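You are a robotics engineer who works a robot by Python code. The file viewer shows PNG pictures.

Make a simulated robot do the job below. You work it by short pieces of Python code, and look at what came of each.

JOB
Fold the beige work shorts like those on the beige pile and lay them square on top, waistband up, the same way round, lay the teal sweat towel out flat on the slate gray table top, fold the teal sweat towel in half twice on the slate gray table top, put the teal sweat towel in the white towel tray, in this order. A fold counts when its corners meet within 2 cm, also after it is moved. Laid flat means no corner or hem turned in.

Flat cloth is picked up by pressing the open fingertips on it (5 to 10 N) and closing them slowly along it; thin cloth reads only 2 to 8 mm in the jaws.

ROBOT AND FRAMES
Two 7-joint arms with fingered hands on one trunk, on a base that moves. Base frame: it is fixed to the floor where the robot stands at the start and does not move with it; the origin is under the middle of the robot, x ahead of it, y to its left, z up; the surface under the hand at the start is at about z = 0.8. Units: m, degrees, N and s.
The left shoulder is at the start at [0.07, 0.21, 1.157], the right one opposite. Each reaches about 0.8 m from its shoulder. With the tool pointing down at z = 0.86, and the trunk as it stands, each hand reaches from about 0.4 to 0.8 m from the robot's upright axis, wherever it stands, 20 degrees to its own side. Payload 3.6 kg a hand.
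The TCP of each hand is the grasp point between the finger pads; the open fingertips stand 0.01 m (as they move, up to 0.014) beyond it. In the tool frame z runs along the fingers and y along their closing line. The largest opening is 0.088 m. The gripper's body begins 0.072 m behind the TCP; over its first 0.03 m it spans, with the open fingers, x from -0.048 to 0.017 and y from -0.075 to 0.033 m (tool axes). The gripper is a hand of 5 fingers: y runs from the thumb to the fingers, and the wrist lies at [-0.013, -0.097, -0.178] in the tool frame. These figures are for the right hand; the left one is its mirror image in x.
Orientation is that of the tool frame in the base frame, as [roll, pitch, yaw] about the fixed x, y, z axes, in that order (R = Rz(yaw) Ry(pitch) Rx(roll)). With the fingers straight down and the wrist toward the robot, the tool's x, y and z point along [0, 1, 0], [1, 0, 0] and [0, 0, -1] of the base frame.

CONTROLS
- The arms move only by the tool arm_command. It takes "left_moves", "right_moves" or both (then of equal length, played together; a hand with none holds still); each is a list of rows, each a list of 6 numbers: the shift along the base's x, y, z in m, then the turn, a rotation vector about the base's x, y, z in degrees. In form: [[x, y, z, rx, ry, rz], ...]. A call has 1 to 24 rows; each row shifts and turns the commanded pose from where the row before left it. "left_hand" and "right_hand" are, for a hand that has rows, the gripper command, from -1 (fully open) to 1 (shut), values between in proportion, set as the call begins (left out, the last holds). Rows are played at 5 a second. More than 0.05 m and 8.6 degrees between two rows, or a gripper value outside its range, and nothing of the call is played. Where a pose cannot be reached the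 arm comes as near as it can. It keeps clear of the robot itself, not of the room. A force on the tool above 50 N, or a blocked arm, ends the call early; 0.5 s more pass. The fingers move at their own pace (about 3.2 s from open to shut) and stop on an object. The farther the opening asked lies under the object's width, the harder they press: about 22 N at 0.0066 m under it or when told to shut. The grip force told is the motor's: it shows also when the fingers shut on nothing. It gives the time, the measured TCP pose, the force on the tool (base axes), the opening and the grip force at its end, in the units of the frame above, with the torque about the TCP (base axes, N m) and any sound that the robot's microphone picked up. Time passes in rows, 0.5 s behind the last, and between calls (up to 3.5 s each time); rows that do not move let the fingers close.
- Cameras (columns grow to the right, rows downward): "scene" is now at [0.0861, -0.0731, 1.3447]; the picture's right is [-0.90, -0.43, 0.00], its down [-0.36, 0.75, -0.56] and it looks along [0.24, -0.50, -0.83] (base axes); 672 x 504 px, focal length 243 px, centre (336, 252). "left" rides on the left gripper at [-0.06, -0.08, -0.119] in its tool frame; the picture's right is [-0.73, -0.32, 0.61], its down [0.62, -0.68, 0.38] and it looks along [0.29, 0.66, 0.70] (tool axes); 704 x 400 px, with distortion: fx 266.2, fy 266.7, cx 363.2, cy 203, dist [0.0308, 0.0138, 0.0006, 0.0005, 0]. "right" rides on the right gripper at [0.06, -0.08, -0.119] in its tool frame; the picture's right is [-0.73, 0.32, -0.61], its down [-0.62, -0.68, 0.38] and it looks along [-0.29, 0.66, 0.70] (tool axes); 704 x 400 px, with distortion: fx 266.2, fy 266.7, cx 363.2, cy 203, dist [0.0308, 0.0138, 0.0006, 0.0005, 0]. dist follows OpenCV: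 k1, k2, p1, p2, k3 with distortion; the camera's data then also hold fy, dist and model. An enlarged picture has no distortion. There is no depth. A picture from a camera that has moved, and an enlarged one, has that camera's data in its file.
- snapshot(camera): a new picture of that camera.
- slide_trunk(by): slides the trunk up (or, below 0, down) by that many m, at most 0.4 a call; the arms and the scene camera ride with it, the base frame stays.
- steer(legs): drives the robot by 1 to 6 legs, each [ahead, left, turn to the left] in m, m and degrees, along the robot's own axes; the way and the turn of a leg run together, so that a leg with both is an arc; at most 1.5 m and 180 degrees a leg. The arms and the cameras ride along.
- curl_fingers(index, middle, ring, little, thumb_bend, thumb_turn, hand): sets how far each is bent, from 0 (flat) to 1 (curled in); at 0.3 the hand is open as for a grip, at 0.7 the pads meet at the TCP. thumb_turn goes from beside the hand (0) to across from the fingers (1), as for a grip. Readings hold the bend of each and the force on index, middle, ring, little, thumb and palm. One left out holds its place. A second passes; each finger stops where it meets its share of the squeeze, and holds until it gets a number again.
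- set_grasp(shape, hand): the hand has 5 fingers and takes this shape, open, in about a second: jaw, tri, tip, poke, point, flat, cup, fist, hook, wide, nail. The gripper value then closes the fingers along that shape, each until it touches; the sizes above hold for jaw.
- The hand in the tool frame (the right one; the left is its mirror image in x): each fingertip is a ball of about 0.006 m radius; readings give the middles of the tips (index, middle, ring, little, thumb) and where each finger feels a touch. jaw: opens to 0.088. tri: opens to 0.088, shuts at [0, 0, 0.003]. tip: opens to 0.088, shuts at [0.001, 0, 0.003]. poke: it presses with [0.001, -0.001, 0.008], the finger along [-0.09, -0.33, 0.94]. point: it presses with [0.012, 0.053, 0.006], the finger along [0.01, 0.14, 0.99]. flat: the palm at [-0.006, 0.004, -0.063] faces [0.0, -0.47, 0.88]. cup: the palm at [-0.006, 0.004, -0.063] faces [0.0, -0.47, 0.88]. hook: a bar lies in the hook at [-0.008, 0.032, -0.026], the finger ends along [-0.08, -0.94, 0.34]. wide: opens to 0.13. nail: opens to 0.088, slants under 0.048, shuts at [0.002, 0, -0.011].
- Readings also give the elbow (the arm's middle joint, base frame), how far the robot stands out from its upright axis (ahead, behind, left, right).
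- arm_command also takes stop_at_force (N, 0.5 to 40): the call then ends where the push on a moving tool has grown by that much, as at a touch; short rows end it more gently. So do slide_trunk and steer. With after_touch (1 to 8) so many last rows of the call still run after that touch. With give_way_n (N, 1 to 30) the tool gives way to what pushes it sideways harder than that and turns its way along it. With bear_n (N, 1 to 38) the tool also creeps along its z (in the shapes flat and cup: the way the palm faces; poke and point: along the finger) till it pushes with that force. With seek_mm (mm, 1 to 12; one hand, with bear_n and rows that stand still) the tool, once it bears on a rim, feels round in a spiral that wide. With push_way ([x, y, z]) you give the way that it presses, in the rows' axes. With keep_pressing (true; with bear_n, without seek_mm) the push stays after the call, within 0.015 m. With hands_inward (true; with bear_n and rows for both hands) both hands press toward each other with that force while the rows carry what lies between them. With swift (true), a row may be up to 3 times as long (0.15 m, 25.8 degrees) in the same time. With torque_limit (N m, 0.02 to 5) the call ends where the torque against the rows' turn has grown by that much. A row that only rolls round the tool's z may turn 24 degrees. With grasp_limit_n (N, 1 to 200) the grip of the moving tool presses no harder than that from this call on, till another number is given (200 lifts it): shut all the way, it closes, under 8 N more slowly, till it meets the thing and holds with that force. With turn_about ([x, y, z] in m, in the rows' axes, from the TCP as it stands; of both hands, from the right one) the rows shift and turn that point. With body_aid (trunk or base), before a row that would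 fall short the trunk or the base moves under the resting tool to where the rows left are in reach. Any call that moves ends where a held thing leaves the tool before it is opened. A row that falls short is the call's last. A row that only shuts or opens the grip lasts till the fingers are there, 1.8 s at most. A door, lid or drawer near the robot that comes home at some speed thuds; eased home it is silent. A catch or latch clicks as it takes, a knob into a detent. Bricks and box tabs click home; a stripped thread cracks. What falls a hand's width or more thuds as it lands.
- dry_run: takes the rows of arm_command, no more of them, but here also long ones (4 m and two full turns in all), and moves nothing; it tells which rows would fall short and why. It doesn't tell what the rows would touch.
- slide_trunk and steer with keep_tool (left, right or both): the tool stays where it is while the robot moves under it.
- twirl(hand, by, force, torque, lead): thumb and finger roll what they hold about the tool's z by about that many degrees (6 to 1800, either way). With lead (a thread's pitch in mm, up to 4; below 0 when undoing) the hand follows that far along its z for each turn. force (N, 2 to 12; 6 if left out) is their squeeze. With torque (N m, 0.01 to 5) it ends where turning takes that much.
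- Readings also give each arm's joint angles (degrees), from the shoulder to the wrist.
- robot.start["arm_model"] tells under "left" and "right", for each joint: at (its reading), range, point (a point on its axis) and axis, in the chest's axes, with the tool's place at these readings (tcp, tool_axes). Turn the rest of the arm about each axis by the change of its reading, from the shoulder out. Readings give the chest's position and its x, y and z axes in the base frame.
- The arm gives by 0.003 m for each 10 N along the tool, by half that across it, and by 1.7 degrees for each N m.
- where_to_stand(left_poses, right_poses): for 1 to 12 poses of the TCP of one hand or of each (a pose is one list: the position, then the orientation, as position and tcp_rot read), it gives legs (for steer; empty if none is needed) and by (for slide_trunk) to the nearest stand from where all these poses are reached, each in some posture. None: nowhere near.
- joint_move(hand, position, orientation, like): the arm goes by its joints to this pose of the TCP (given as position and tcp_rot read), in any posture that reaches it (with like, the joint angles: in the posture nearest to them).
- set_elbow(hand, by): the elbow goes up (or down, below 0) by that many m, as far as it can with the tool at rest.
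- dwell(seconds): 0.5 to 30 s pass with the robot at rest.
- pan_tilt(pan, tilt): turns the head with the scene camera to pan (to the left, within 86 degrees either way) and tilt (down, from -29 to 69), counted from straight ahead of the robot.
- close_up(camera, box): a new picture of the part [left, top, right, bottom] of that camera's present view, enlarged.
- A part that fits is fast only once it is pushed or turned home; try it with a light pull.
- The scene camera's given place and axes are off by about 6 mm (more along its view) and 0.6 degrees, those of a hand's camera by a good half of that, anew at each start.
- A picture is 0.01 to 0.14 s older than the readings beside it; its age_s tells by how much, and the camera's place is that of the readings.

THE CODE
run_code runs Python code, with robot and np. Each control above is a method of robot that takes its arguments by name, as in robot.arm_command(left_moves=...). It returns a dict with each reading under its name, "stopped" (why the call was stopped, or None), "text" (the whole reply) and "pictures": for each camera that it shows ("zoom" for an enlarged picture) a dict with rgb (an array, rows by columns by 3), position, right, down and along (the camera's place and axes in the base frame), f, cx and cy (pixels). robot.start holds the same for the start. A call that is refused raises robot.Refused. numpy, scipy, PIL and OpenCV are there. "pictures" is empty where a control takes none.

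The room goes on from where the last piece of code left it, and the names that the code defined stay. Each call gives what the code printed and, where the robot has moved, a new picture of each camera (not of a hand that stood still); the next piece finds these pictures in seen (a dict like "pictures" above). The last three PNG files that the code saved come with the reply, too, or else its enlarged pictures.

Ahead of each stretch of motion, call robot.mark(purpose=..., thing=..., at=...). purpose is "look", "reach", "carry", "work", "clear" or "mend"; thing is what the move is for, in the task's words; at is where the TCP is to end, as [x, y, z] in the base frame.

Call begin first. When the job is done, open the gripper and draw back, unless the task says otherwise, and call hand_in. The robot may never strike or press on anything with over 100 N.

Request:
begin()

```text
The code runs in /workdir/runs/start0.
t: 0.0
left_position: [0.5679, -0.0263, 1.1246]
left_tcp_rot: [-179.9, 0.0, 90.1]
left_contact_force: [0.0, 0.0, 0.0]
left_torque: [0.0, 0.0, 0.0]
left_gripper_width: 0.0877
left_grasp_force: 0.1
left_shape: jaw
left_bend: [0.3, 0.3, 0.3, 0.3, 0.3, 0.97]
left_finger forces: [0.0, 0.0, 0.0, 0.0, 0.0, 0.1]
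left_fingertips: [[-0.0053, 0.0493, 0.0021], [0.0093, 0.0502, 0.0033], [0.023, 0.0499, 0.0002], [0.0357, 0.0481, -0.0161], [0.0003, -0.0502, 0.0011]]
left_joint angles: [125.4, 11.1, -110.7, 85.3, 90.2, -68.9, 74.6]
left_elbow: [0.325, 0.243, 1.326]
right_position: [0.3327, -0.4781, 1.0774]
right_tcp_rot: [-180.0, -0.1, 90.1]
right_contact_force: [0.0, 0.0, 0.0]
right_torque: [0.0, 0.0, 0.0]
right_gripper_width: 0.0877
right_grasp_force: 0.1
right_shape: jaw
right_bend: [0.3, 0.3, 0.3, 0.3, 0.3, 0.97]
right_finger forces: [0.1, 0.0, 0.1, 0.0, 0.1, 0.0]
right_fingertips: [[0.0049, 0.0493, 0.0016], [-0.0088, 0.0495, 0.0034], [-0.0225, 0.0502, -0.0006], [-0.0364, 0.0484, -0.0162], [0.0006, -0.0497, 0.0011]]
right_joint angles: [-66.4, 65.3, 95.1, 122.7, 90.9, -80.9, 8.1]
right_elbow: [-0.024, -0.501, 1.119]
trunk travel left (down, up): [-0.693, 0.247]
robot x, y, heading: [0.0033, -0.0001, 0.0]
stands out: [0.63, 0.27, 0.31, 0.56]
chest position: [0.0022, -0.002, 1.157]
chest axes: [[1.0, 0.0, -0.0019], [0.0, 1.0, 0.0017], [0.0019, -0.0017, 1.0]]
head pan, tilt: [-64.6, 56.1]
at 0 s; pictures: scene, right, left
```

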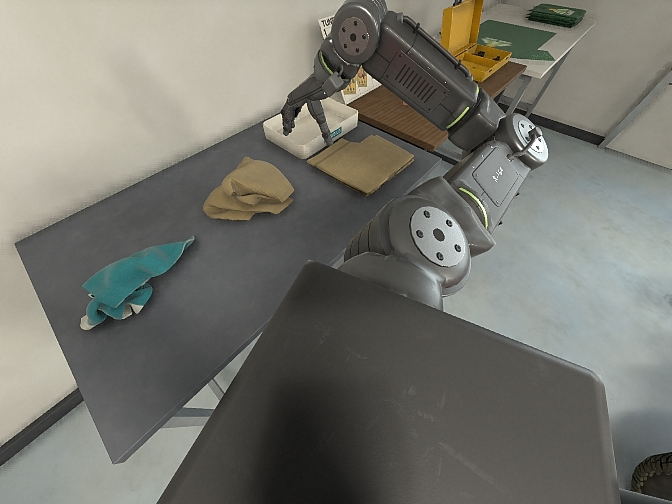

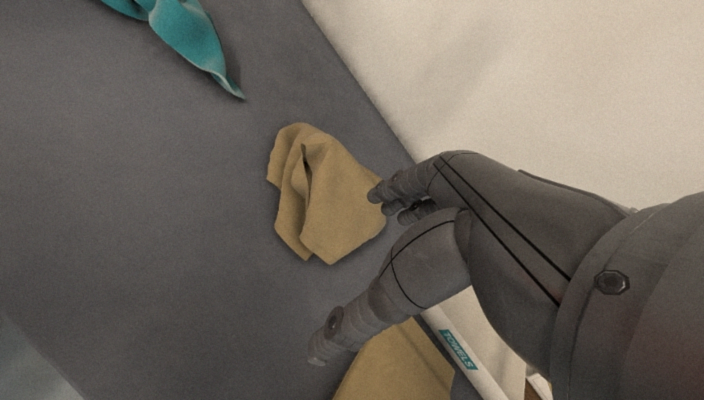

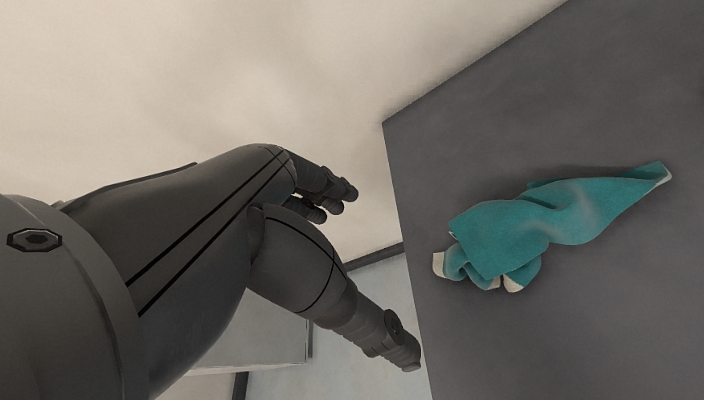

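```python
import numpy as np, cv2
from PIL import Image
np.set_printoptions(precision=4, suppress=True)
print(robot.start.keys())
P=robot.start['pictures']
for k,v in P.items():
    print(k,{a:b for a,b in v.items() if a!='rgb'})
print(robot.start['arm_model'])
def ray(p,u,v):
    f=p['f']; fy=p.get('fy',f)
    if p.get('dist') is not None and np.any(p['dist']):
        K=np.array([[f,0,p['cx']],[0,fy,p['cy']],[0,0,1.]])
        x,y=cv2.undistortPoints(np.array([[[u,v]]],float),K,np.array(p['dist'],float))[0,0]
    else:
        x=(u-p['cx'])/f; y=(v-p['cy'])/fy
    d=np.array(p['along'])+x*np.array(p['right'])+y*np.array(p['down'])
    return np.array(p['position']),d/np.linalg.norm(d)
def onz(p,u,v,z=0.8):
    o,d=ray(p,u,v); return o+d*(z-o[2])/d[2]
def proj(p,X):
    X=np.atleast_2d(X)-np.array(p['position'])
    x=X@np.array(p['right']); y=X@np.array(p['down']); z=X@np.array(p['along'])
    x=x/z;y=y/z
    f=p['f']; fy=p.get('fy',f)
    if p.get('dist') is not None and np.any(p['dist']):
        k1,k2,p1,p2,k3=p['dist']; r2=x*x+y*y
        s=1+k1*r2+k2*r2**2+k3*r2**3
        x,y=x*s+2*p1*x*y+p2*(r2+2*x*x), y*s+p1*(r2+2*y*y)+2*p2*x*y
    return np.stack([x*f+p['cx'],y*fy+p['cy']],1), z
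for n,uv in dict(c1=(14,243),c2=(114,463),c3=(451,165),towel=(130,280),shorts=(250,190),pile=(360,165),tray=(310,128)).items():
    print(n,onz(P['scene'],*uv))
r=robot.close_up(camera='scene',box=[285,110,435,222]); z1=r['pictures']['zoom']
r=robot.close_up(camera='scene',box=[185,140,315,237]); z2=r['pictures']['zoom']
r=robot.close_up(camera='scene',box=[60,220,210,340]); z3=r['pictures']['zoom']
print(z1['rgb'].shape)
```

```text
dict_keys(['stopped', 'text', 't', 'left_position', 'left_tcp_rot', 'left_contact_force', 'left_torque', 'left_gripper_width', 'left_grasp_force', 'left_shape', 'left_bend', 'left_finger forces', 'left_fingertips', 'left_joint angles', 'left_elbow', 'right_position', 'right_tcp_rot', 'right_contact_force', 'right_torque', 'right_gripper_width', 'right_grasp_force', 'right_shape', 'right_bend', 'right_finger forces', 'right_fingertips', 'right_joint angles', 'right_elbow', 'trunk travel left (down, up)', 'robot x, y, heading', 'stands out', 'chest position', 'chest axes', 'head pan, tilt', 'pictures', 'arm_model'])
scene {'position': array([ 0.0861, -0.0731,  1.3447]), 'right': array([-0.9031, -0.4294,  0.0009]), 'down': array([-0.3575,  0.7505, -0.5559]), 'along': array([ 0.238 , -0.5023, -0.8313]), 'f': 243.3, 'cx': 336.0, 'cy': 252.0, 'age_s': 0.054}
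right {'position': array([ 0.2532, -0.4194,  1.1961]), 'right': array([ 0.3236, -0.7271,  0.6054]), 'down': array([-0.6802, -0.6236, -0.3854]), 'along': array([ 0.6577, -0.2871, -0.6963]), 'f': 266.2, 'cx': 363.2, 'cy': 203.0, 'fy': 266.7, 'dist': array([0.0308, 0.0138, 0.0006, 0.0005, 0.    ]), 'model': 'radial', 'age_s': 0.022}
left {'position': array([ 0.4877, -0.0859,  1.2441]), 'right': array([-0.3223, -0.7264, -0.607 ]), 'down': array([-0.6828,  0.6225, -0.3824]), 'along': array([ 0.6556,  0.2913, -0.6966]), 'f': 266.2, 'cx': 363.2, 'cy': 203.0, 'fy': 266.7, 'dist': array([0.0308, 0.0138, 0.0006, 0.0005, 0.    ]), 'model': 'radial', 'age_s': 0.051}
{'left': {'at': [125.44, 11.08, -110.69, 85.29, 90.2, -68.92, 74.58], 'range': [[-66.0, 170.0], [-23.0, 147.0], [-147.0, 147.0], [2.0, 144.0], [-164.0, 164.0], [-81.0, 81.0], [-172.0, 172.0]], 'point': [[0.0678, 0.1443, 0.0], [0.0678, 0.2123, -0.0001], [0.1413, 0.23, 0.0524], [0.323, 0.2448, 0.1696], [0.3841, 0.1688, 0.1741], [0.4665, -0.0093, 0.1475], [0.4997, -0.0095, 0.1037]], 'axis': [[0.0, -1.0, 0.0017], [-0.5814, 0.0014, 0.8136], [-0.7984, -0.1931, -0.5703], [0.4887, 0.3454, -0.8012], [-0.416, 0.8994, 0.1339], [-0.7686, -0.2691, -0.5804], [-0.6031, 0.0022, 0.7977]], 'slides': [False, False, False, False, False, False, False], 'tcp': [0.5637, -0.0225, -0.0301], 'tool_axes': [[-0.0013, 1.0, -0.0037], [1.0, 0.0013, 0.0016], [0.0016, -0.0037, -1.0]]}, 'right': {'at': [-66.44, 65.3, 95.1, 122.68, 90.9, -80.9, 8.13], 'range': [[-66.0, 170.0], [-23.0, 147.0], [-147.0, 147.0], [2.0, 144.0], [-164.0, 164.0], [-81.0, 81.0], [-172.0, 172.0]], 'point': [[0.0678, -0.1404, 0.0005], [0.0678, -0.2083, 0.0006], [0.0326, -0.2919, -0.0147], [-0.0265, -0.4992, -0.0374], [0.0581, -0.5148, 0.0089], [0.2312, -0.4869, 0.1009], [0.2645, -0.4869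, 0.0571]], 'axis': [[0.0, -1.0, 0.0017], [-0.4014, 0.0016, 0.9159], [-0.3827, -0.9088, -0.1662], [-0.4739, 0.0387, 0.8797], [0.8742, 0.1411, 0.4647], [0.1136, -0.9897, 0.0869], [0.6045, -0.0006, -0.7966]], 'slides': [False, False, False, False, False, False, False], 'tcp': [0.3287, -0.4745, -0.0766], 'tool_axes': [[-0.0009, 1.0, -0.0014], [1.0, 0.0009, 0.0034], [0.0034, -0.0014, -1.0]]}}
c1 [ 1.0565 -0.0474  0.8   ]
c2 [0.3978 0.1509 0.8   ]
c3 [ 0.0335 -0.9121  0.8   ]
towel [ 0.6706 -0.1049  0.8   ]
shorts [ 0.5979 -0.5008  0.8   ]
pile [ 0.3245 -0.7733  0.8   ]
tray [ 0.5996 -0.9068  0.8   ]
(504, 672, 3)
at 0 s; pictures: 002_zoom.png, 003_zoom.png, 004_zoom.png
```

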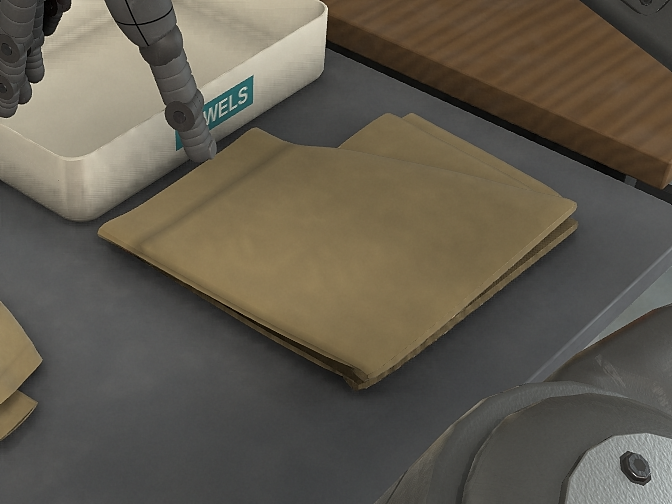

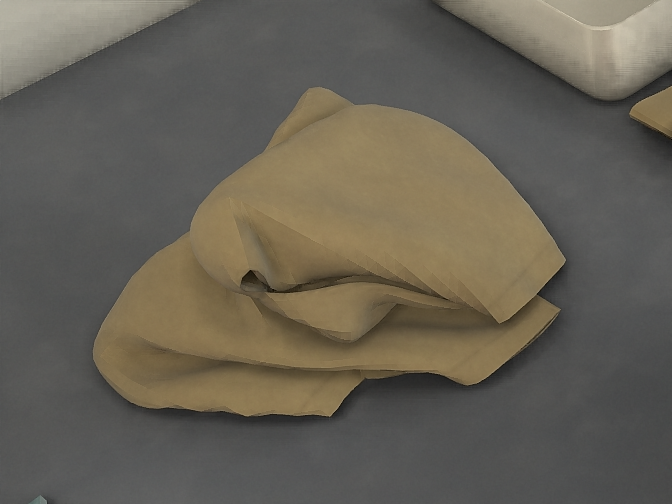

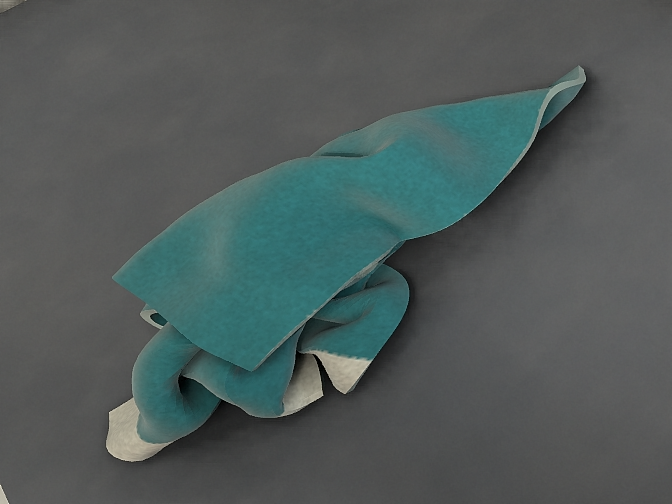

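```python
def tri(*obs):
    A=np.zeros((3,3));b=np.zeros(3)
    for p,u,v in obs:
        o,d=ray(p,u,v); M=np.eye(3)-np.outer(d,d); A+=M; b+=M@o
    X=np.linalg.solve(A,b)
    return X,[float(np.linalg.norm(np.cross(X-ray(p,u,v)[0],ray(p,u,v)[1]))) for p,u,v in obs]
print(tri((P['scene'],14.5,243),(P['left'],383,122)))
print('towel tip',tri((z3,581,67),(P['left'],660,161),(P['right'],244,99)))
def ortho(p,x0,x1,y0,y1,z=0.8,res=0.001,grid=0.1):
    # picture: up=+x, left=+y
    xs=np.arange(x1,x0,-res); ys=np.arange(y1,y0,-res)
    X,Y=np.meshgrid(xs,ys,indexing='ij')
    uv,zz=proj(p,np.stack([X.ravel(),Y.ravel(),np.full(X.size,z)],1))
    uv[zz<=0.02]=-10
    m=uv.reshape(*X.shape,2).astype(np.float32)
    im=cv2.remap(p['rgb'],m[...,0],m[...,1],cv2.INTER_CUBIC)
    im=np.ascontiguousarray(im)
    if grid:
        ov=im.copy()
        for x in np.arange(np.ceil(x0/grid)*grid,x1,grid):
            r=int(round((x1-x)/res)); cv2.line(ov,(0,r),(im.shape[1],r),(255,255,0),1); cv2.putText(im,'%.2f'%x,(2,r-2),0,0.4,(255,255,0),1);cv2.putText(ov,'%.2f'%x,(2,r-2),0,0.4,(255,255,0),1)
        for y in np.arange(np.ceil(y0/grid)*grid,y1,grid):
            c=int(round((y1-y)/res)); cv2.line(ov,(c,0),(c,im.shape[0]),(255,255,0),1); cv2.putText(im,'%.2f'%y,(c+2,12),0,0.4,(255,255,0),1);cv2.putText(ov,'%.2f'%y,(c+2,12),0,0.4,(255,255,0),1)
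        im=cv2.addWeighted(im,0.75,ov,0.25,0)
    return im
def save(im,n): Image.fromarray(im).save(n)
save(ortho(P['scene'],-0.1,1.2,-1.2,0.3,res=0.0015),'o1.png')
save(ortho(z1,0.1,0.6,-1.05,-0.55,z=0.815,res=0.0006,grid=0.05),'o2.png')
save(ortho(P['right'],-0.1,1.2,-1.2,0.3,res=0.0015),'o3.png')
```

```text
(array([ 1.1683, -0.0457,  0.7364]), [0.000560196433238781, 0.0005601964332387613])
towel tip (array([ 0.6342, -0.2835,  0.795 ]), [0.0027873467503001454, 0.002163901092120823, 0.0008912150898011081])
at 0 s; pictures: o1.png, o2.png, o3.png
```

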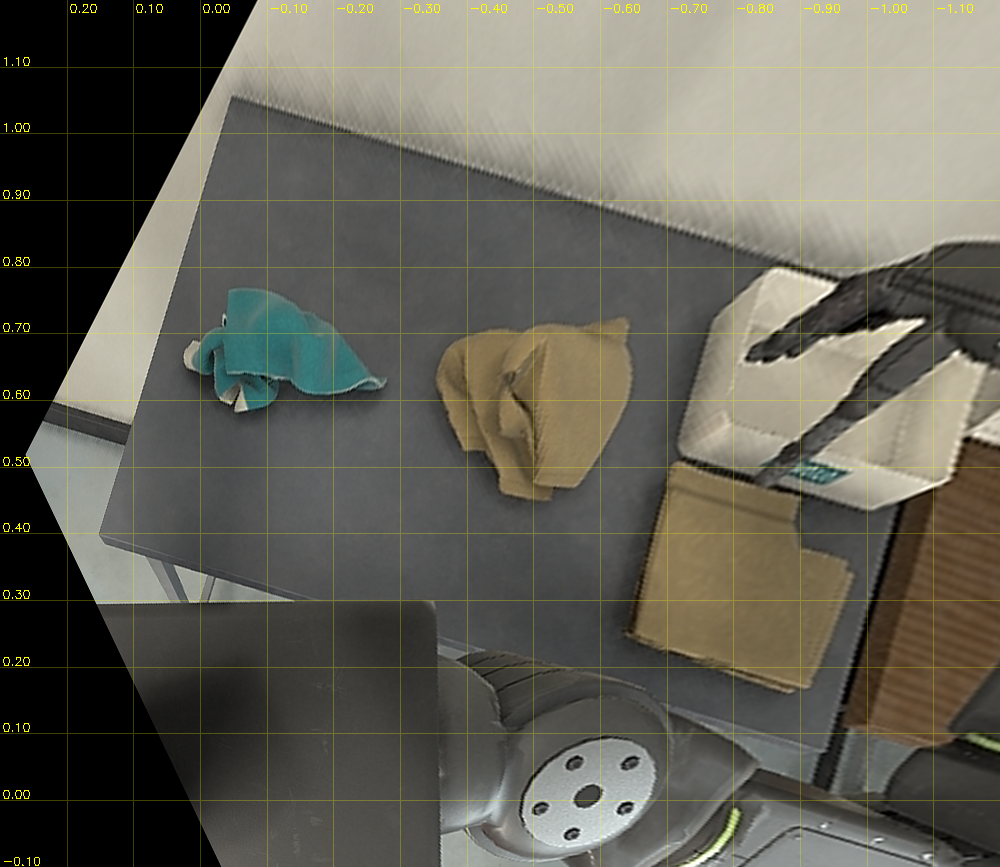

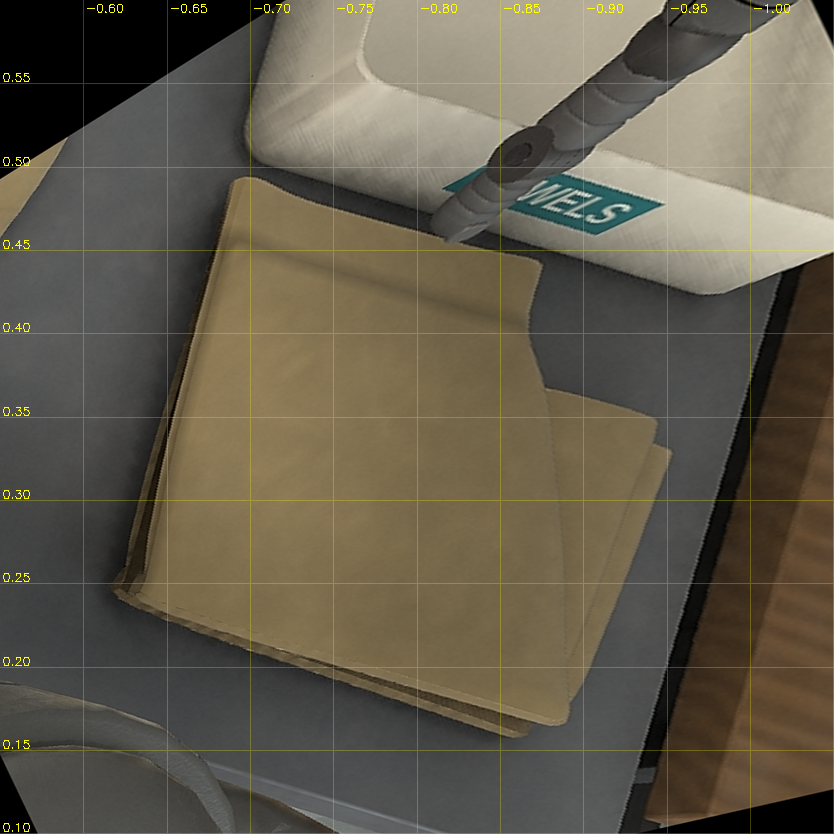

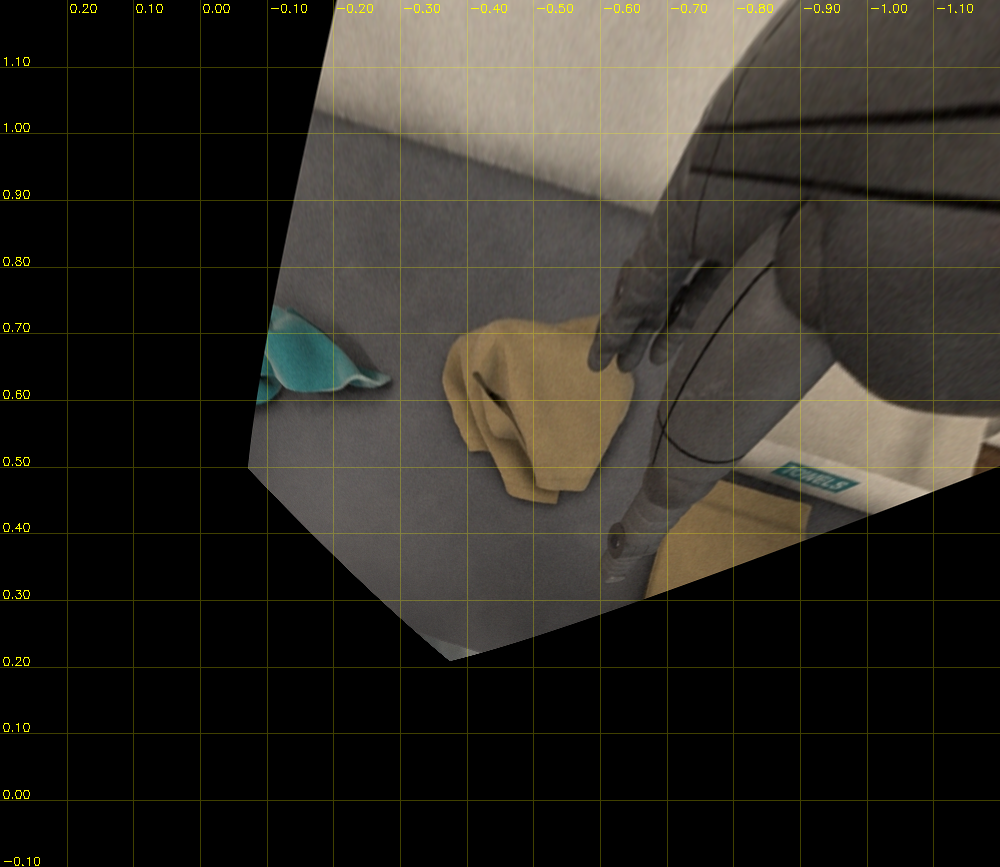

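```python
def enh(im,g=1.0,clip=2.5):
    lab=cv2.cvtColor(im,cv2.COLOR_RGB2LAB)
    lab[...,0]=cv2.createCLAHE(clipLimit=clip,tileGridSize=(4,4)).apply(lab[...,0])
    return cv2.cvtColor(lab,cv2.COLOR_LAB2RGB)
def zoom(cam,box):
    return robot.close_up(camera=cam,box=[int(b) for b in box])['pictures']['zoom']
a=zoom('right',[200,110,480,270]); print(a['rgb'].shape)
save(cv2.resize(enh(a['rgb']),None,fx=1.5,fy=1.5,interpolation=cv2.INTER_CUBIC),'a.png')
b=zoom('scene',[195,148,303,229])
save(cv2.resize(enh(b['rgb']),None,fx=1.5,fy=1.5,interpolation=cv2.INTER_CUBIC),'b.png')
c=zoom('scene',[303,122,419,209])
save(cv2.resize(enh(c['rgb']),None,fx=1.5,fy=1.5,interpolation=cv2.INTER_CUBIC),'c.png')
```

```text
(397, 704, 3)
at 0 s; pictures: a.png, b.png, c.png
```

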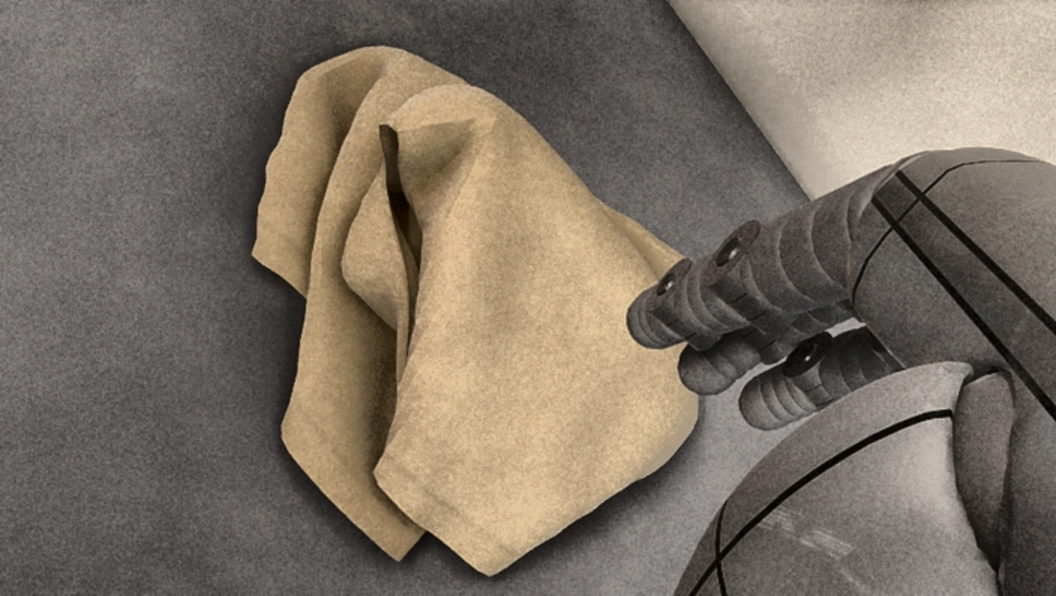

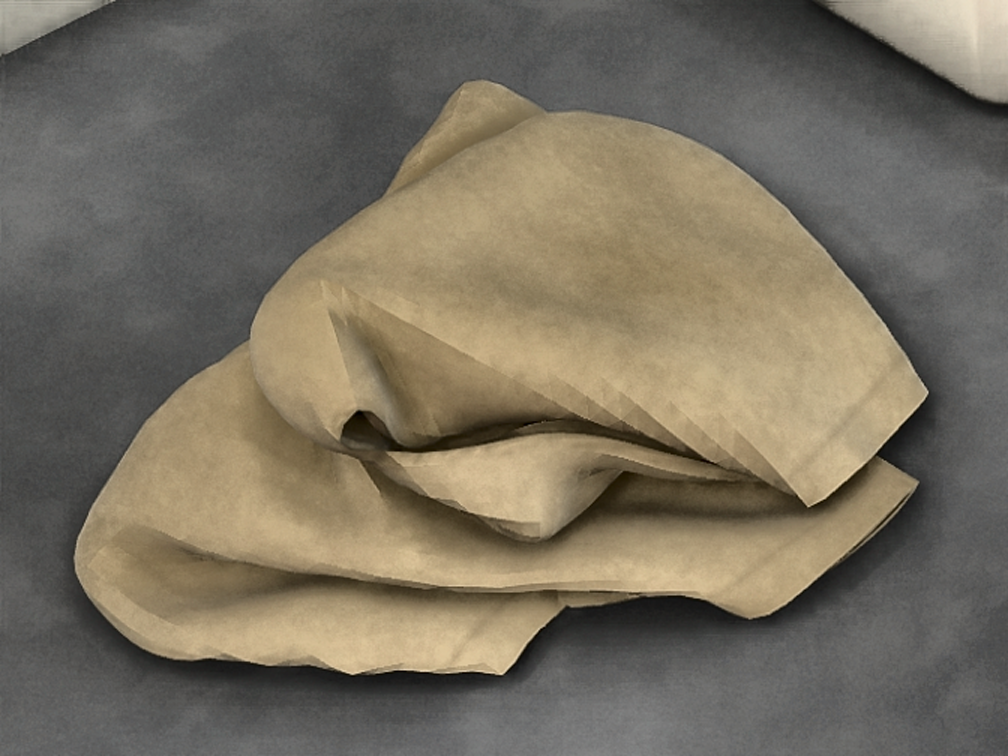

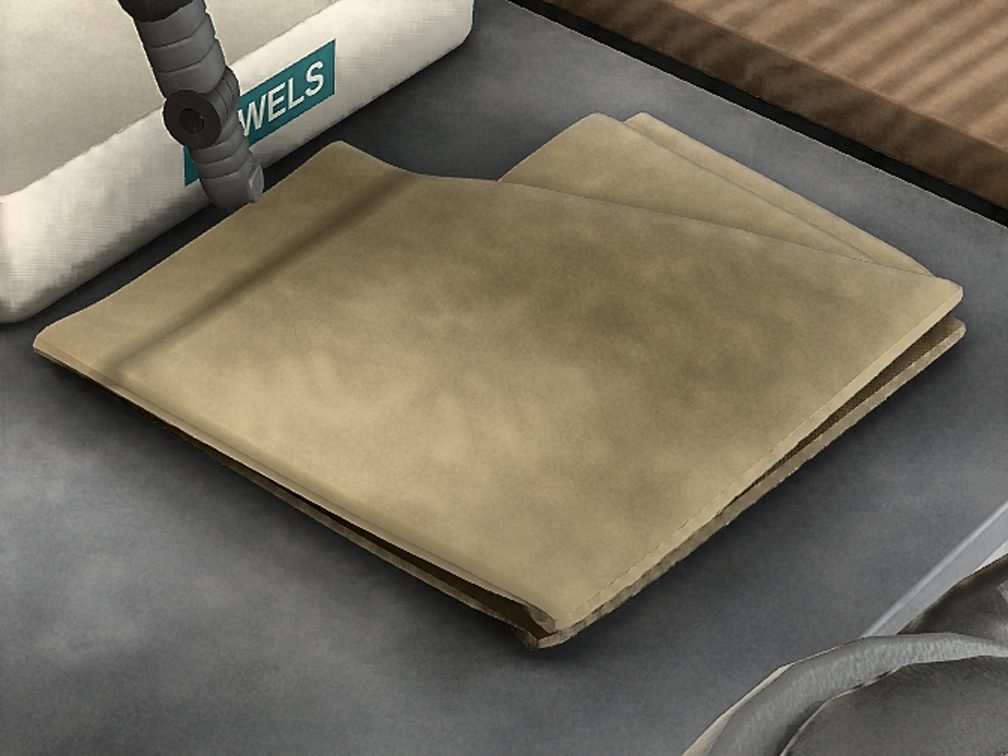

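```python
from scipy.spatial.transform import Rotation as Rot
from scipy.optimize import least_squares
AM=robot.start['arm_model']
def fk(hand,q,full=False):
    m=AM[hand]; R=np.eye(3); t=np.zeros(3); pts=[]
    for i in range(7):
        p=np.array(m['point'][i]); a=np.array(m['axis'][i]); a=a/np.linalg.norm(a)
        pts.append(R@p+t)
        th=np.radians(q[i]-m['at'][i]); K=np.array([[0,-a[2],a[1]],[a[2],0,-a[0]],[-a[1],a[0],0]])
        Ri=np.eye(3)+np.sin(th)*K+(1-np.cos(th))*K@K
        t=R@(p-Ri@p)+t; R=R@Ri
    T=R@np.array(m['tcp'])+t; A=R@np.array(m['tool_axes']).T
    return (T,A,np.array(pts)) if full else (T,A)
def ik(hand,p,A,q0=None,n=1,seed=0,margin=2):
    m=AM[hand]; rg=np.array(m['range']); lo=rg[:,0]+margin; hi=rg[:,1]-margin
    rng=np.random.default_rng(seed); best=None
    for k in range(n):
        s=np.clip(np.array(q0 if q0 is not None else m['at'],float),lo+.1,hi-.1) if k==0 else rng.uniform(lo,hi)
        def f(q):
            T,B=fk(hand,q); return np.r_[(T-p)*100,Rot.from_matrix(B@A.T).as_rotvec()*20,(q-s)*1e-4]
        r=least_squares(f,s,bounds=(lo,hi),max_nfev=60)
        e=np.linalg.norm(r.fun[:6])
        if best is None or e<best[0]: best=(e,r.x)
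        if e<0.1: break
    return best
A0=np.array([[0,1,0],[1,0,0],[0,0,-1.]]).T
def Rz(d): return Rot.from_euler('z',d,degrees=True).as_matrix()
def Ry(d): return Rot.from_euler('y',d,degrees=True).as_matrix()
def Rx(d): return Rot.from_euler('x',d,degrees=True).as_matrix()
import time
t0=time.time()
for h in (1.157,1.25):
  for yaw in (0,45,90,-30):
    print('chest',h,'right hand yaw',yaw)
    for x in (0.75,0.65,0.55,0.45,0.35):
        s=''
        for y in (0.3,0.15,0,-0.15,-0.3,-0.45):
            e,q=ik('right',np.array([x,y,0.79-h]),Rz(yaw)@A0,q0=[0,50,40,90,90,-50,0],n=2)
            s+=' O' if e<0.2 else ' .'
        print(x,s)
print(time.time()-t0)
```

```text
chest 1.157 right hand yaw 0
0.75  . . . . . .
0.65  . . O O O O
0.55  . O O O O O
0.45  . O O O O O
0.35  . O O O O O
chest 1.157 right hand yaw 45
0.75  . . . . . .
0.65  . . O O O .
0.55  . O O O O O
0.45  . O O O O O
0.35  O O O O O O
chest 1.157 right hand yaw 90
0.75  . . . . . .
0.65  . . . . . .
0.55  . O O O O .
0.45  . O O O O O
0.35  O O O O O O
chest 1.157 right hand yaw -30
0.75  . . . . . .
0.65  . . O O O O
0.55  . . O O O O
0.45  . . . . O O
0.35  . . . O O O
chest 1.25 right hand yaw 0
0.75  . . . . . .
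0.65  . . O O O .
0.55  . O O O O O
0.45  . O O O O O
0.35  . O O O O O
chest 1.25 right hand yaw 45
0.75  . . . . . .
0.65  . . . O . .
0.55  . O O O O O
0.45  . O O O O O
0.35  . O O O O O
chest 1.25 right hand yaw 90
0.75  . . . . . .
0.65  . . . . . .
0.55  . . O O O .
0.45  . O O O O O
0.35  . O O O O O
chest 1.25 right hand yaw -30
0.75  . . . . . .
0.65  . . . O O O
0.55  . . O O O O
0.45  . . O O O O
0.35  . . O O O O
20.802404165267944
at 0 s; pictures: none, as the robot has not moved
```

```python
robot.mark(purpose='look',thing='slate gray table top',at=[0.3327,-0.4781,1.0774])
r=robot.pan_tilt(pan=0,tilt=62)
print(r['text'])
```

```text
t: 1.8
left_position: [0.5679, -0.0265, 1.1242]
left_tcp_rot: [-179.8, 0.0, 90.1]
left_contact_force: [0.1, 0.1, -0.1]
left_torque: [0.0, -0.01, -0.01]
left_gripper_width: 0.0877
left_grasp_force: 0.1
left_shape: jaw
left_bend: [0.3, 0.3, 0.3, 0.3, 0.3, 0.97]
left_finger forces: [0.0, 0.1, 0.0, 0.0, 0.0, 0.0]
left_fingertips: [[-0.0053, 0.0493, 0.0021], [0.0093, 0.0502, 0.0033], [0.023, 0.0499, 0.0002], [0.0357, 0.0481, -0.0161], [0.0003, -0.0502, 0.0011]]
left_joint angles: [125.4, 11.0, -110.7, 85.2, 90.2, -69.0, 74.5]
left_elbow: [0.326, 0.242, 1.326]
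right_position: [0.3329, -0.4782, 1.0774]
right_tcp_rot: [-179.9, -0.2, 90.0]
right_contact_force: [-0.1, -0.1, -0.1]
right_torque: [0.03, 0.01, -0.02]
right_gripper_width: 0.0877
right_grasp_force: 0.0
right_shape: jaw
right_bend: [0.3, 0.3, 0.3, 0.3, 0.3, 0.97]
right_finger forces: [0.0, 0.0, 0.1, 0.1, 0.1, 0.1]
right_fingertips: [[0.0049, 0.0493, 0.0016], [-0.0088, 0.0495, 0.0034], [-0.0225, 0.0502, -0.0006], [-0.0364, 0.0484, -0.0162], [0.0006, -0.0497, 0.0011]]
right_joint angles: [-66.4, 65.4, 95.1, 122.6, 90.9, -81.0, 8.1]
right_elbow: [-0.024, -0.501, 1.119]
trunk travel left (down, up): [-0.693, 0.247]
robot x, y, heading: [0.0033, -0.0001, 0.0]
stands out: [0.63, 0.27, 0.31, 0.56]
chest position: [0.0022, -0.002, 1.157]
chest axes: [[1.0, 0.0, -0.0019], [0.0, 1.0, 0.0017], [0.0019, -0.0017, 1.0]]
head pan, tilt: [0.1, 62.0]
at 2 s; pictures: scene
```

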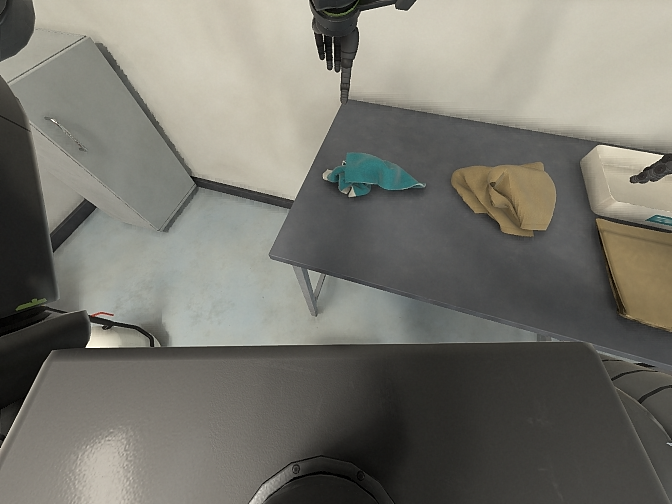

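```python
S=seen['scene']; print({a:b for a,b in S.items() if a!='rgb'})
print('left leg foot',onz(S,315,316,0),'right leg',onz(S,545,340,0),'white thing',onz(S,120,335,0.3))
print('chest edge on table plane',onz(S,336,345,0.795))
za=zoom('scene',[250,220,362,304]); zb=zoom('scene',[490,290,602,374]); zc=zoom('scene',[40,270,180,375])
```

```text
{'position': array([ 0.1232, -0.0022,  1.3368]), 'right': array([ 0.0009, -1.    , -0.0017]), 'down': array([-0.8842,  0.    , -0.4671]), 'along': array([ 0.4671,  0.0019, -0.8842]), 'f': 243.3, 'cx': 336.0, 'cy': 252.0, 'age_s': 0.035}
left leg foot [0.4344 0.1149 0.    ] right leg [ 0.3109 -1.0887  0.    ] white thing [0.287 0.883 0.3  ]
chest edge on table plane [ 0.189  -0.0012  0.795 ]
at 2 s; pictures: 010_zoom.png, 011_zoom.png, 012_zoom.png
```

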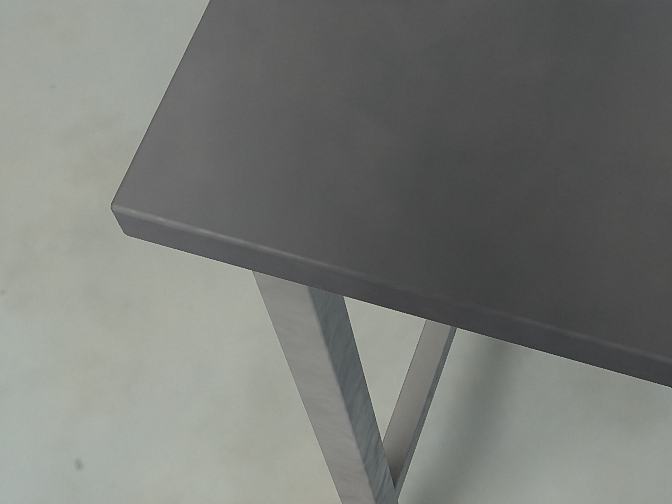

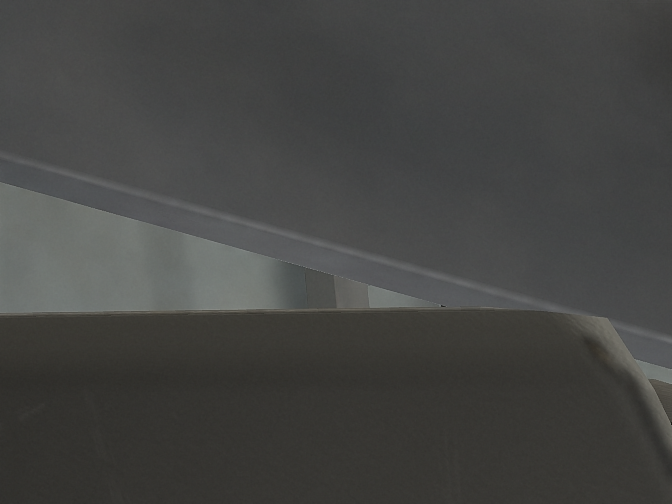

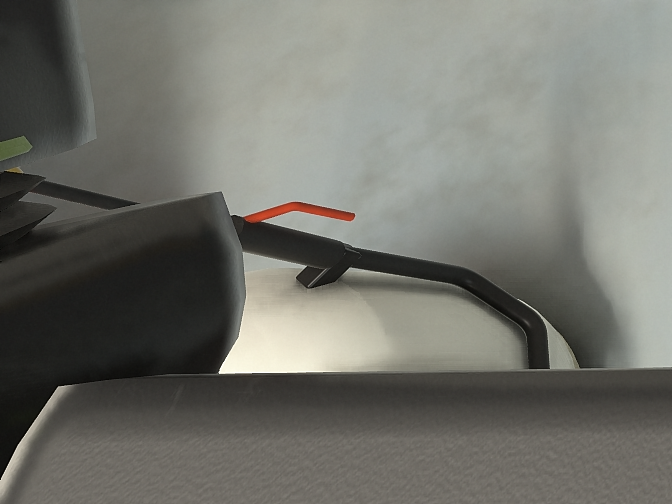

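```python
ZT=0.795
e1=onz(za,111,207,ZT); e2=onz(za,670,358,ZT); e3=onz(zb,2,157,ZT); e4=onz(zb,670,342,ZT); e5=onz(z1,671,251,ZT); e6=onz(z1,535,377,ZT)
E=np.array([e1,e2,e3,e4,e5,e6]); print(E)
k=np.polyfit(E[:,1],E[:,0],1); print(k,np.degrees(np.arctan(k[0])), E[:,0]-np.polyval(k,E[:,1]))
TH=-np.degrees(np.arctan(k[0]))
RT=Rz(TH)
def T2B(p): return RT@np.array(p,float)
def B2T(p): return RT.T@np.array(p,float)
print([B2T(e) for e in E])
# natural postures
for hand,sg in (('right',-1),('left',1)):
    for yaw in (0,30,60):
        sols=[]
        for s in range(6):
            rg=np.array(AM[hand]['range']); q0=np.random.default_rng(s).uniform(rg[:,0],rg[:,1])
            e,q=ik(hand,np.array([0.5,sg*0.2,0.85-1.157]),Rz(-sg*yaw)@A0,q0=q0)
            if e<0.1: print(hand,yaw,np.round(q),np.round(fk(hand,q,True)[2][3],2))
```

```text
[[ 0.4023  0.1681  0.795 ]
 [ 0.3351 -0.0621  0.795 ]
 [ 0.2492 -0.342   0.795 ]
 [ 0.1855 -0.5549  0.795 ]
 [ 0.0844 -0.8904  0.795 ]
 [ 0.1408 -0.7046  0.795 ]]
[0.3008 0.3525] 16.743671928201813 [-0.0008  0.0013 -0.0005 -0.0001 -0.0002  0.0002]
[array([0.3368, 0.2769, 0.795 ]), array([0.3388, 0.0371, 0.795 ]), array([ 0.3371, -0.2557,  0.795 ]), array([ 0.3375, -0.4779,  0.795 ]), array([ 0.3374, -0.8283,  0.795 ]), array([ 0.3378, -0.6342,  0.795 ])]
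right 0 [ 104.   48. -134.  118.   37.  -51.   96.] [ 0.29 -0.42  0.04]
right 0 [  78.   57. -101.  118.   36.  -62.   78.] [ 0.25 -0.45 -0.04]
right 30 [  89.   60. -114.  112.   54.  -36.   41.] [ 0.24 -0.46 -0.01]
right 60 [ 111.   48. -145.  102.  -45.   17.  132.] [ 0.28 -0.42  0.06]
right 60 [ 78.  60. -98. 102. -84.  38. 154.] [ 0.24 -0.46 -0.04]
right 60 [  26.   38.  -21.  102. -113.   79.  147.] [ 0.2  -0.39 -0.21]
right 60 [111. -19. 145. 102. 106.  68.  36.] [ 0.35 -0.12  0.08]
right 60 [ 111.  -19.  145.  102.  -74.  -68. -144.] [ 0.35 -0.12  0.08]
left 0 [ 105.   48. -134.  118.   37.  -51.   97.] [0.29 0.42 0.04]
left 0 [  78.   56. -101.  118.   36.  -63.   78.] [ 0.26  0.45 -0.05]
left 30 [  91.   59. -116.  113.   54.  -35.   43.] [ 0.25  0.46 -0.01]
left 60 [ 111.   47. -145.  102.  -47.   16.  134.] [0.28 0.43 0.06]
left 60 [ 69.  60. -87. 102. -89.  43. 155.] [ 0.24  0.46 -0.06]
left 60 [  26.   38.  -22.  102. -114.   79.  148.] [ 0.2   0.39 -0.21]
left 60 [111. -20. 145. 102. 106.  68.  36.] [0.35 0.12 0.08]
left 60 [ 111.  -20.  145.  102.  -74.  -68. -144.] [0.35 0.12 0.08]
at 2 s; pictures: none, as the robot has not moved
```

```python
ST=dict(r)  # last readings
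def upd(r):
    global ST
    ST=dict(ST); ST.update({k:v for k,v in r.items() if k not in('pictures',)})
    return r
def base_T():
    x,y,h=ST['robot x, y, heading']; p=B2T([x,y,0]); return p[0],p[1],h-TH
def leg_to(u,v,hd=0):
    x,y,h=ST['robot x, y, heading']; d=Rz(-h)@(T2B([u,v,0])-np.array([x,y,0])); dth=TH+hd-h; t=np.radians(dth)
    V=np.eye(2) if abs(t)<1e-4 else np.array([[np.sin(t),-(1-np.cos(t))],[1-np.cos(t),np.sin(t)]])/t
    a=np.linalg.solve(V,d[:2]); return [float(a[0]),float(a[1]),float(dth)]
def status():
    print('t',ST['t'],'base T',np.round(base_T(),3),'chest z',ST['chest position'][2],'stopped',ST.get('stopped'))
    for h in('left','right'):
        print(' ',h,'T',np.round(B2T(ST[h+'_position']),4),'rot',ST[h+'_tcp_rot'],'F',ST[h+'_contact_force'],'w',ST[h+'_gripper_width'],'g',ST[h+'_grasp_force'],'ff',ST[h+'_finger forces'],'q',ST[h+'_joint angles'])
def orthoT(p,u0,u1,v0,v1,z=None,res=0.001,grid=0.1):
    q=dict(p)
    for k in('position','right','down','along'): q[k]=B2T(p[k])
    return ortho(q,u0,u1,v0,v1,z=ZT if z is None else z,res=res,grid=grid)
leg=leg_to(0.10,-0.27); print(leg)
robot.mark(purpose='reach',thing='beige work shorts',at=T2B([0.43,-0.75,1.08]).tolist())
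r=upd(robot.steer(legs=[leg])); status(); print(r['stands out'])
```

```text
[0.05654488041150838, -0.2830702731563519, -16.743671928201813]
t 4.4 base T [ 0.097 -0.27   0.344] chest z 1.157 stopped None
  left T [ 0.6646 -0.3001  1.124 ] rot [-179.8, -0.1, 73.3] F [-0.2, 0.0, -0.2] w 0.0877 g 0.0 ff [0.0, 0.0, 0.0, 0.0, 0.0, 0.1] q [125.4, 11.0, -110.7, 85.2, 90.2, -69.0, 74.5]
  right T [ 0.4291 -0.7513  1.0768] rot [-179.9, -0.3, 73.2] F [0.6, 0.4, 0.3] w 0.0877 g 0.1 ff [0.0, 0.0, 0.1, 0.0, 0.0, 0.0] q [-66.4, 65.4, 95.1, 122.5, 91.0, -80.9, 8.1]
[0.63, 0.27, 0.31, 0.57]
at 4 s; pictures: scene, right, left
```

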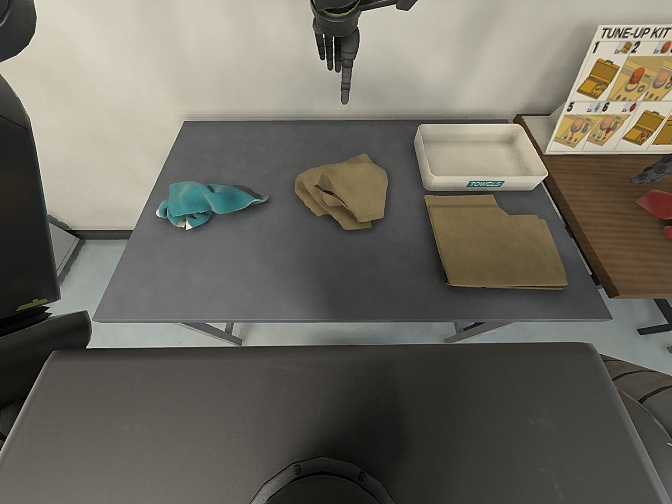

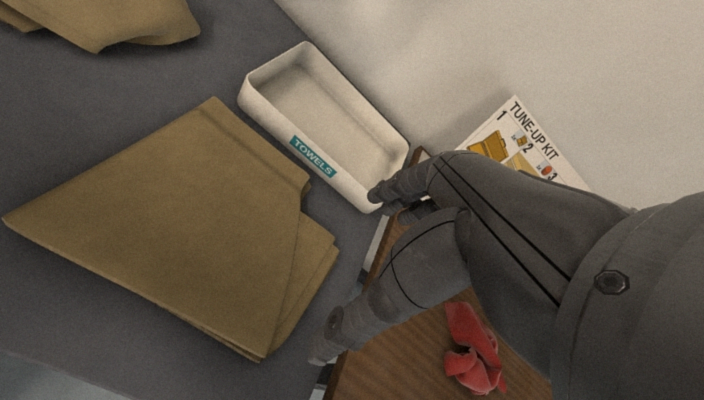

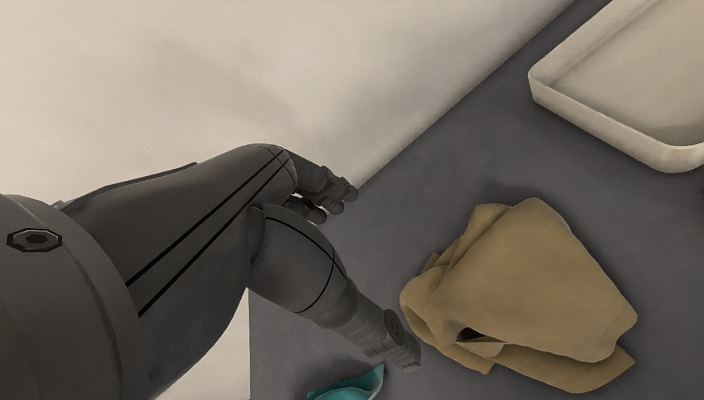

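```python
S1=dict(seen)
def big(im,s=1.5): return cv2.resize(im,None,fx=s,fy=s,interpolation=cv2.INTER_CUBIC)
def zavg(cam,box,n=3):
    zs=[zoom(cam,box) for _ in range(n)]
    z=dict(zs[0]); z['rgb']=np.mean([a['rgb'].astype(float) for a in zs],0).astype(np.uint8); return z
zl=zavg('left',[370,190,670,400])
zp=zavg('scene',[410,180,580,307])
zs=zavg('scene',[285,145,400,231])
save(big(enh(zl['rgb']),1.6),'a.png'); save(big(enh(zs['rgb'])),'b.png')
save(np.hstack([enh(orthoT(zp,0.36,0.74,-0.87,-0.47,z=0.81,res=0.0006,grid=0.05)),enh(orthoT(S1['right'],0.36,0.74,-0.87,-0.47,z=0.81,res=0.0006,grid=0.05))]),'c.png')
```

```text
at 4 s; pictures: a.png, b.png, c.png
```

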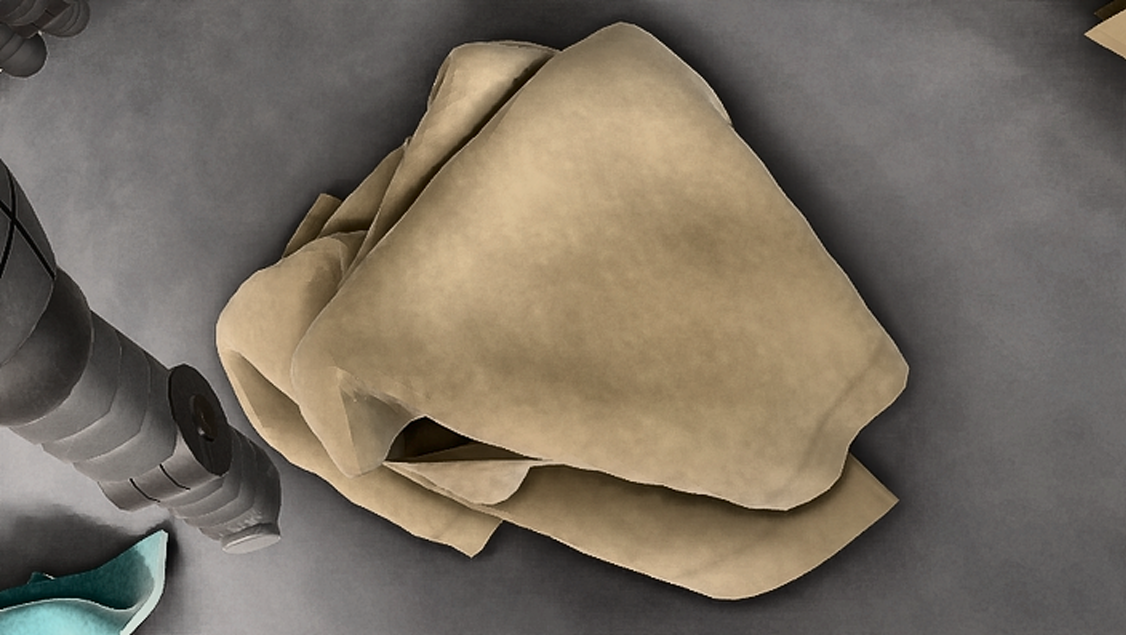

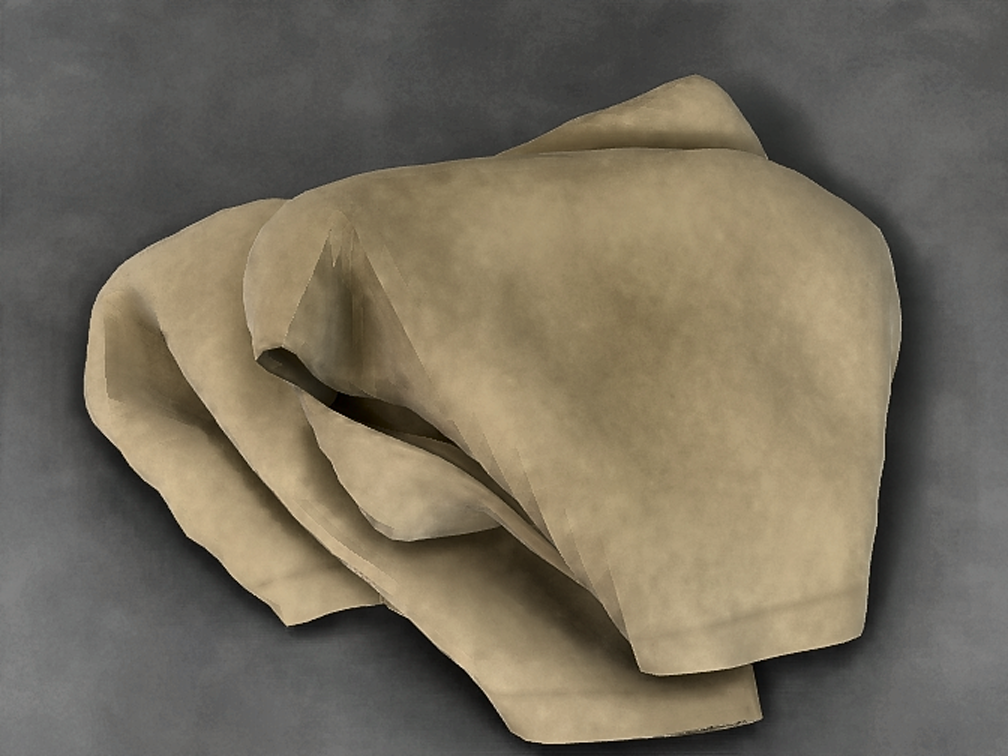

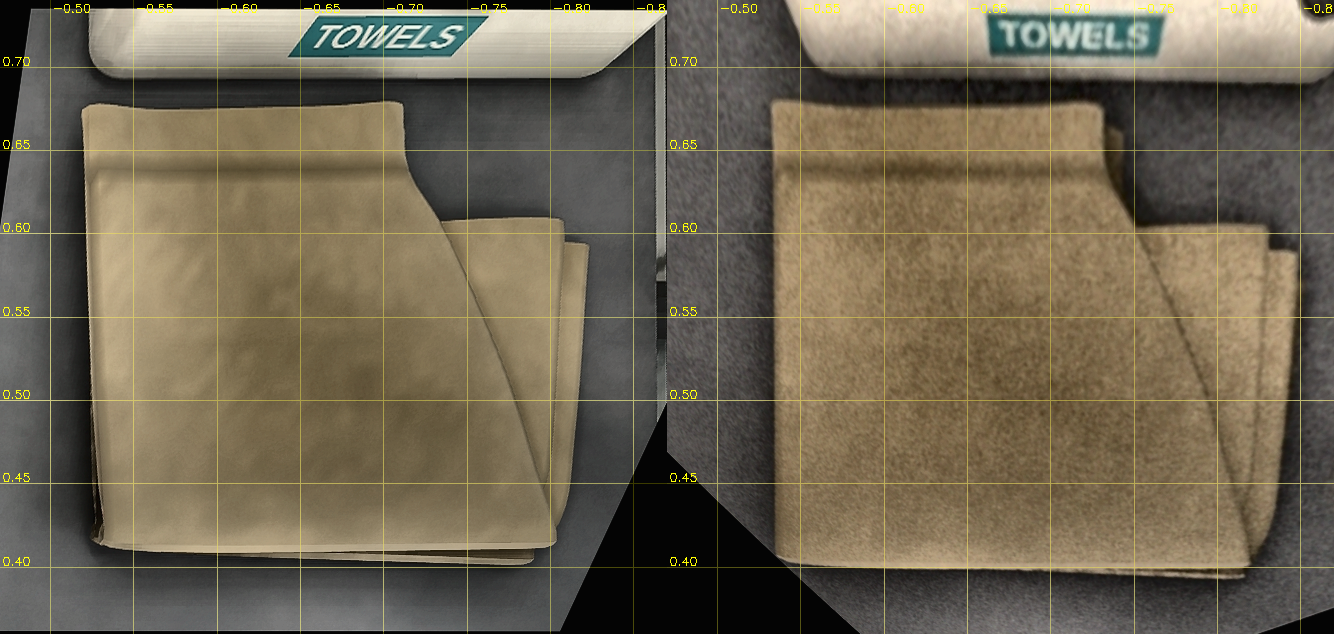

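```python
zl2=zavg('left',[425,190,545,290],4)
save(big(enh(zl2['rgb'],clip=3),1.8),'a.png')
print(zl['rgb'].shape, zl2['rgb'].shape)
def T3(*obs):
    X,e=tri(*obs); return np.round(B2T(X),4),np.round(e,4)
print('B outer',T3((zl,473/1.6,556/1.6),(zs,288/1.5,626/1.5)))
print('B inner',T3((zl,899/1.6,502/1.6),(zs,761/1.5,720/1.5)))
print('A right',T3((zl,907/1.6,375/1.6),(zs,862/1.5,635/1.5)))
print('A inner',T3((zl,785/1.6,510/1.6),(zs,642/1.5,672/1.5)))
print('crotch',T3((zl,355/1.6,475/1.6),(zs,257/1.5,358/1.5)))
print('far bump',T3((zl,460/1.6,47/1.6),(zs,697/1.5,75/1.5)))
print('peek',B2T(onz(zl,326/1.6,195/1.6,ZT)))
save(enh(orthoT(zl,0.55,0.92,-0.5,-0.1,z=0.80,res=0.0005,grid=0.05)),'b.png')
```

```text
(397, 704, 3) (397, 704, 3)
B outer (array([ 0.6148, -0.2255,  0.7966]), array([0.0012, 0.0012]))
B inner (array([ 0.5731, -0.3718,  0.8061]), array([0.0046, 0.0046]))
A right (array([ 0.6034, -0.404 ,  0.8073]), array([0.0042, 0.0042]))
A inner (array([ 0.5846, -0.3382,  0.8133]), array([0.0066, 0.0066]))
crotch (array([ 0.6514, -0.2211,  0.8745]), array([0.0016, 0.0016]))
far bump (array([ 0.7922, -0.3607,  0.8531]), array([0.0054, 0.0054]))
peek [ 0.7955 -0.2562  0.795 ]
at 4 s; pictures: a.png, b.png
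```

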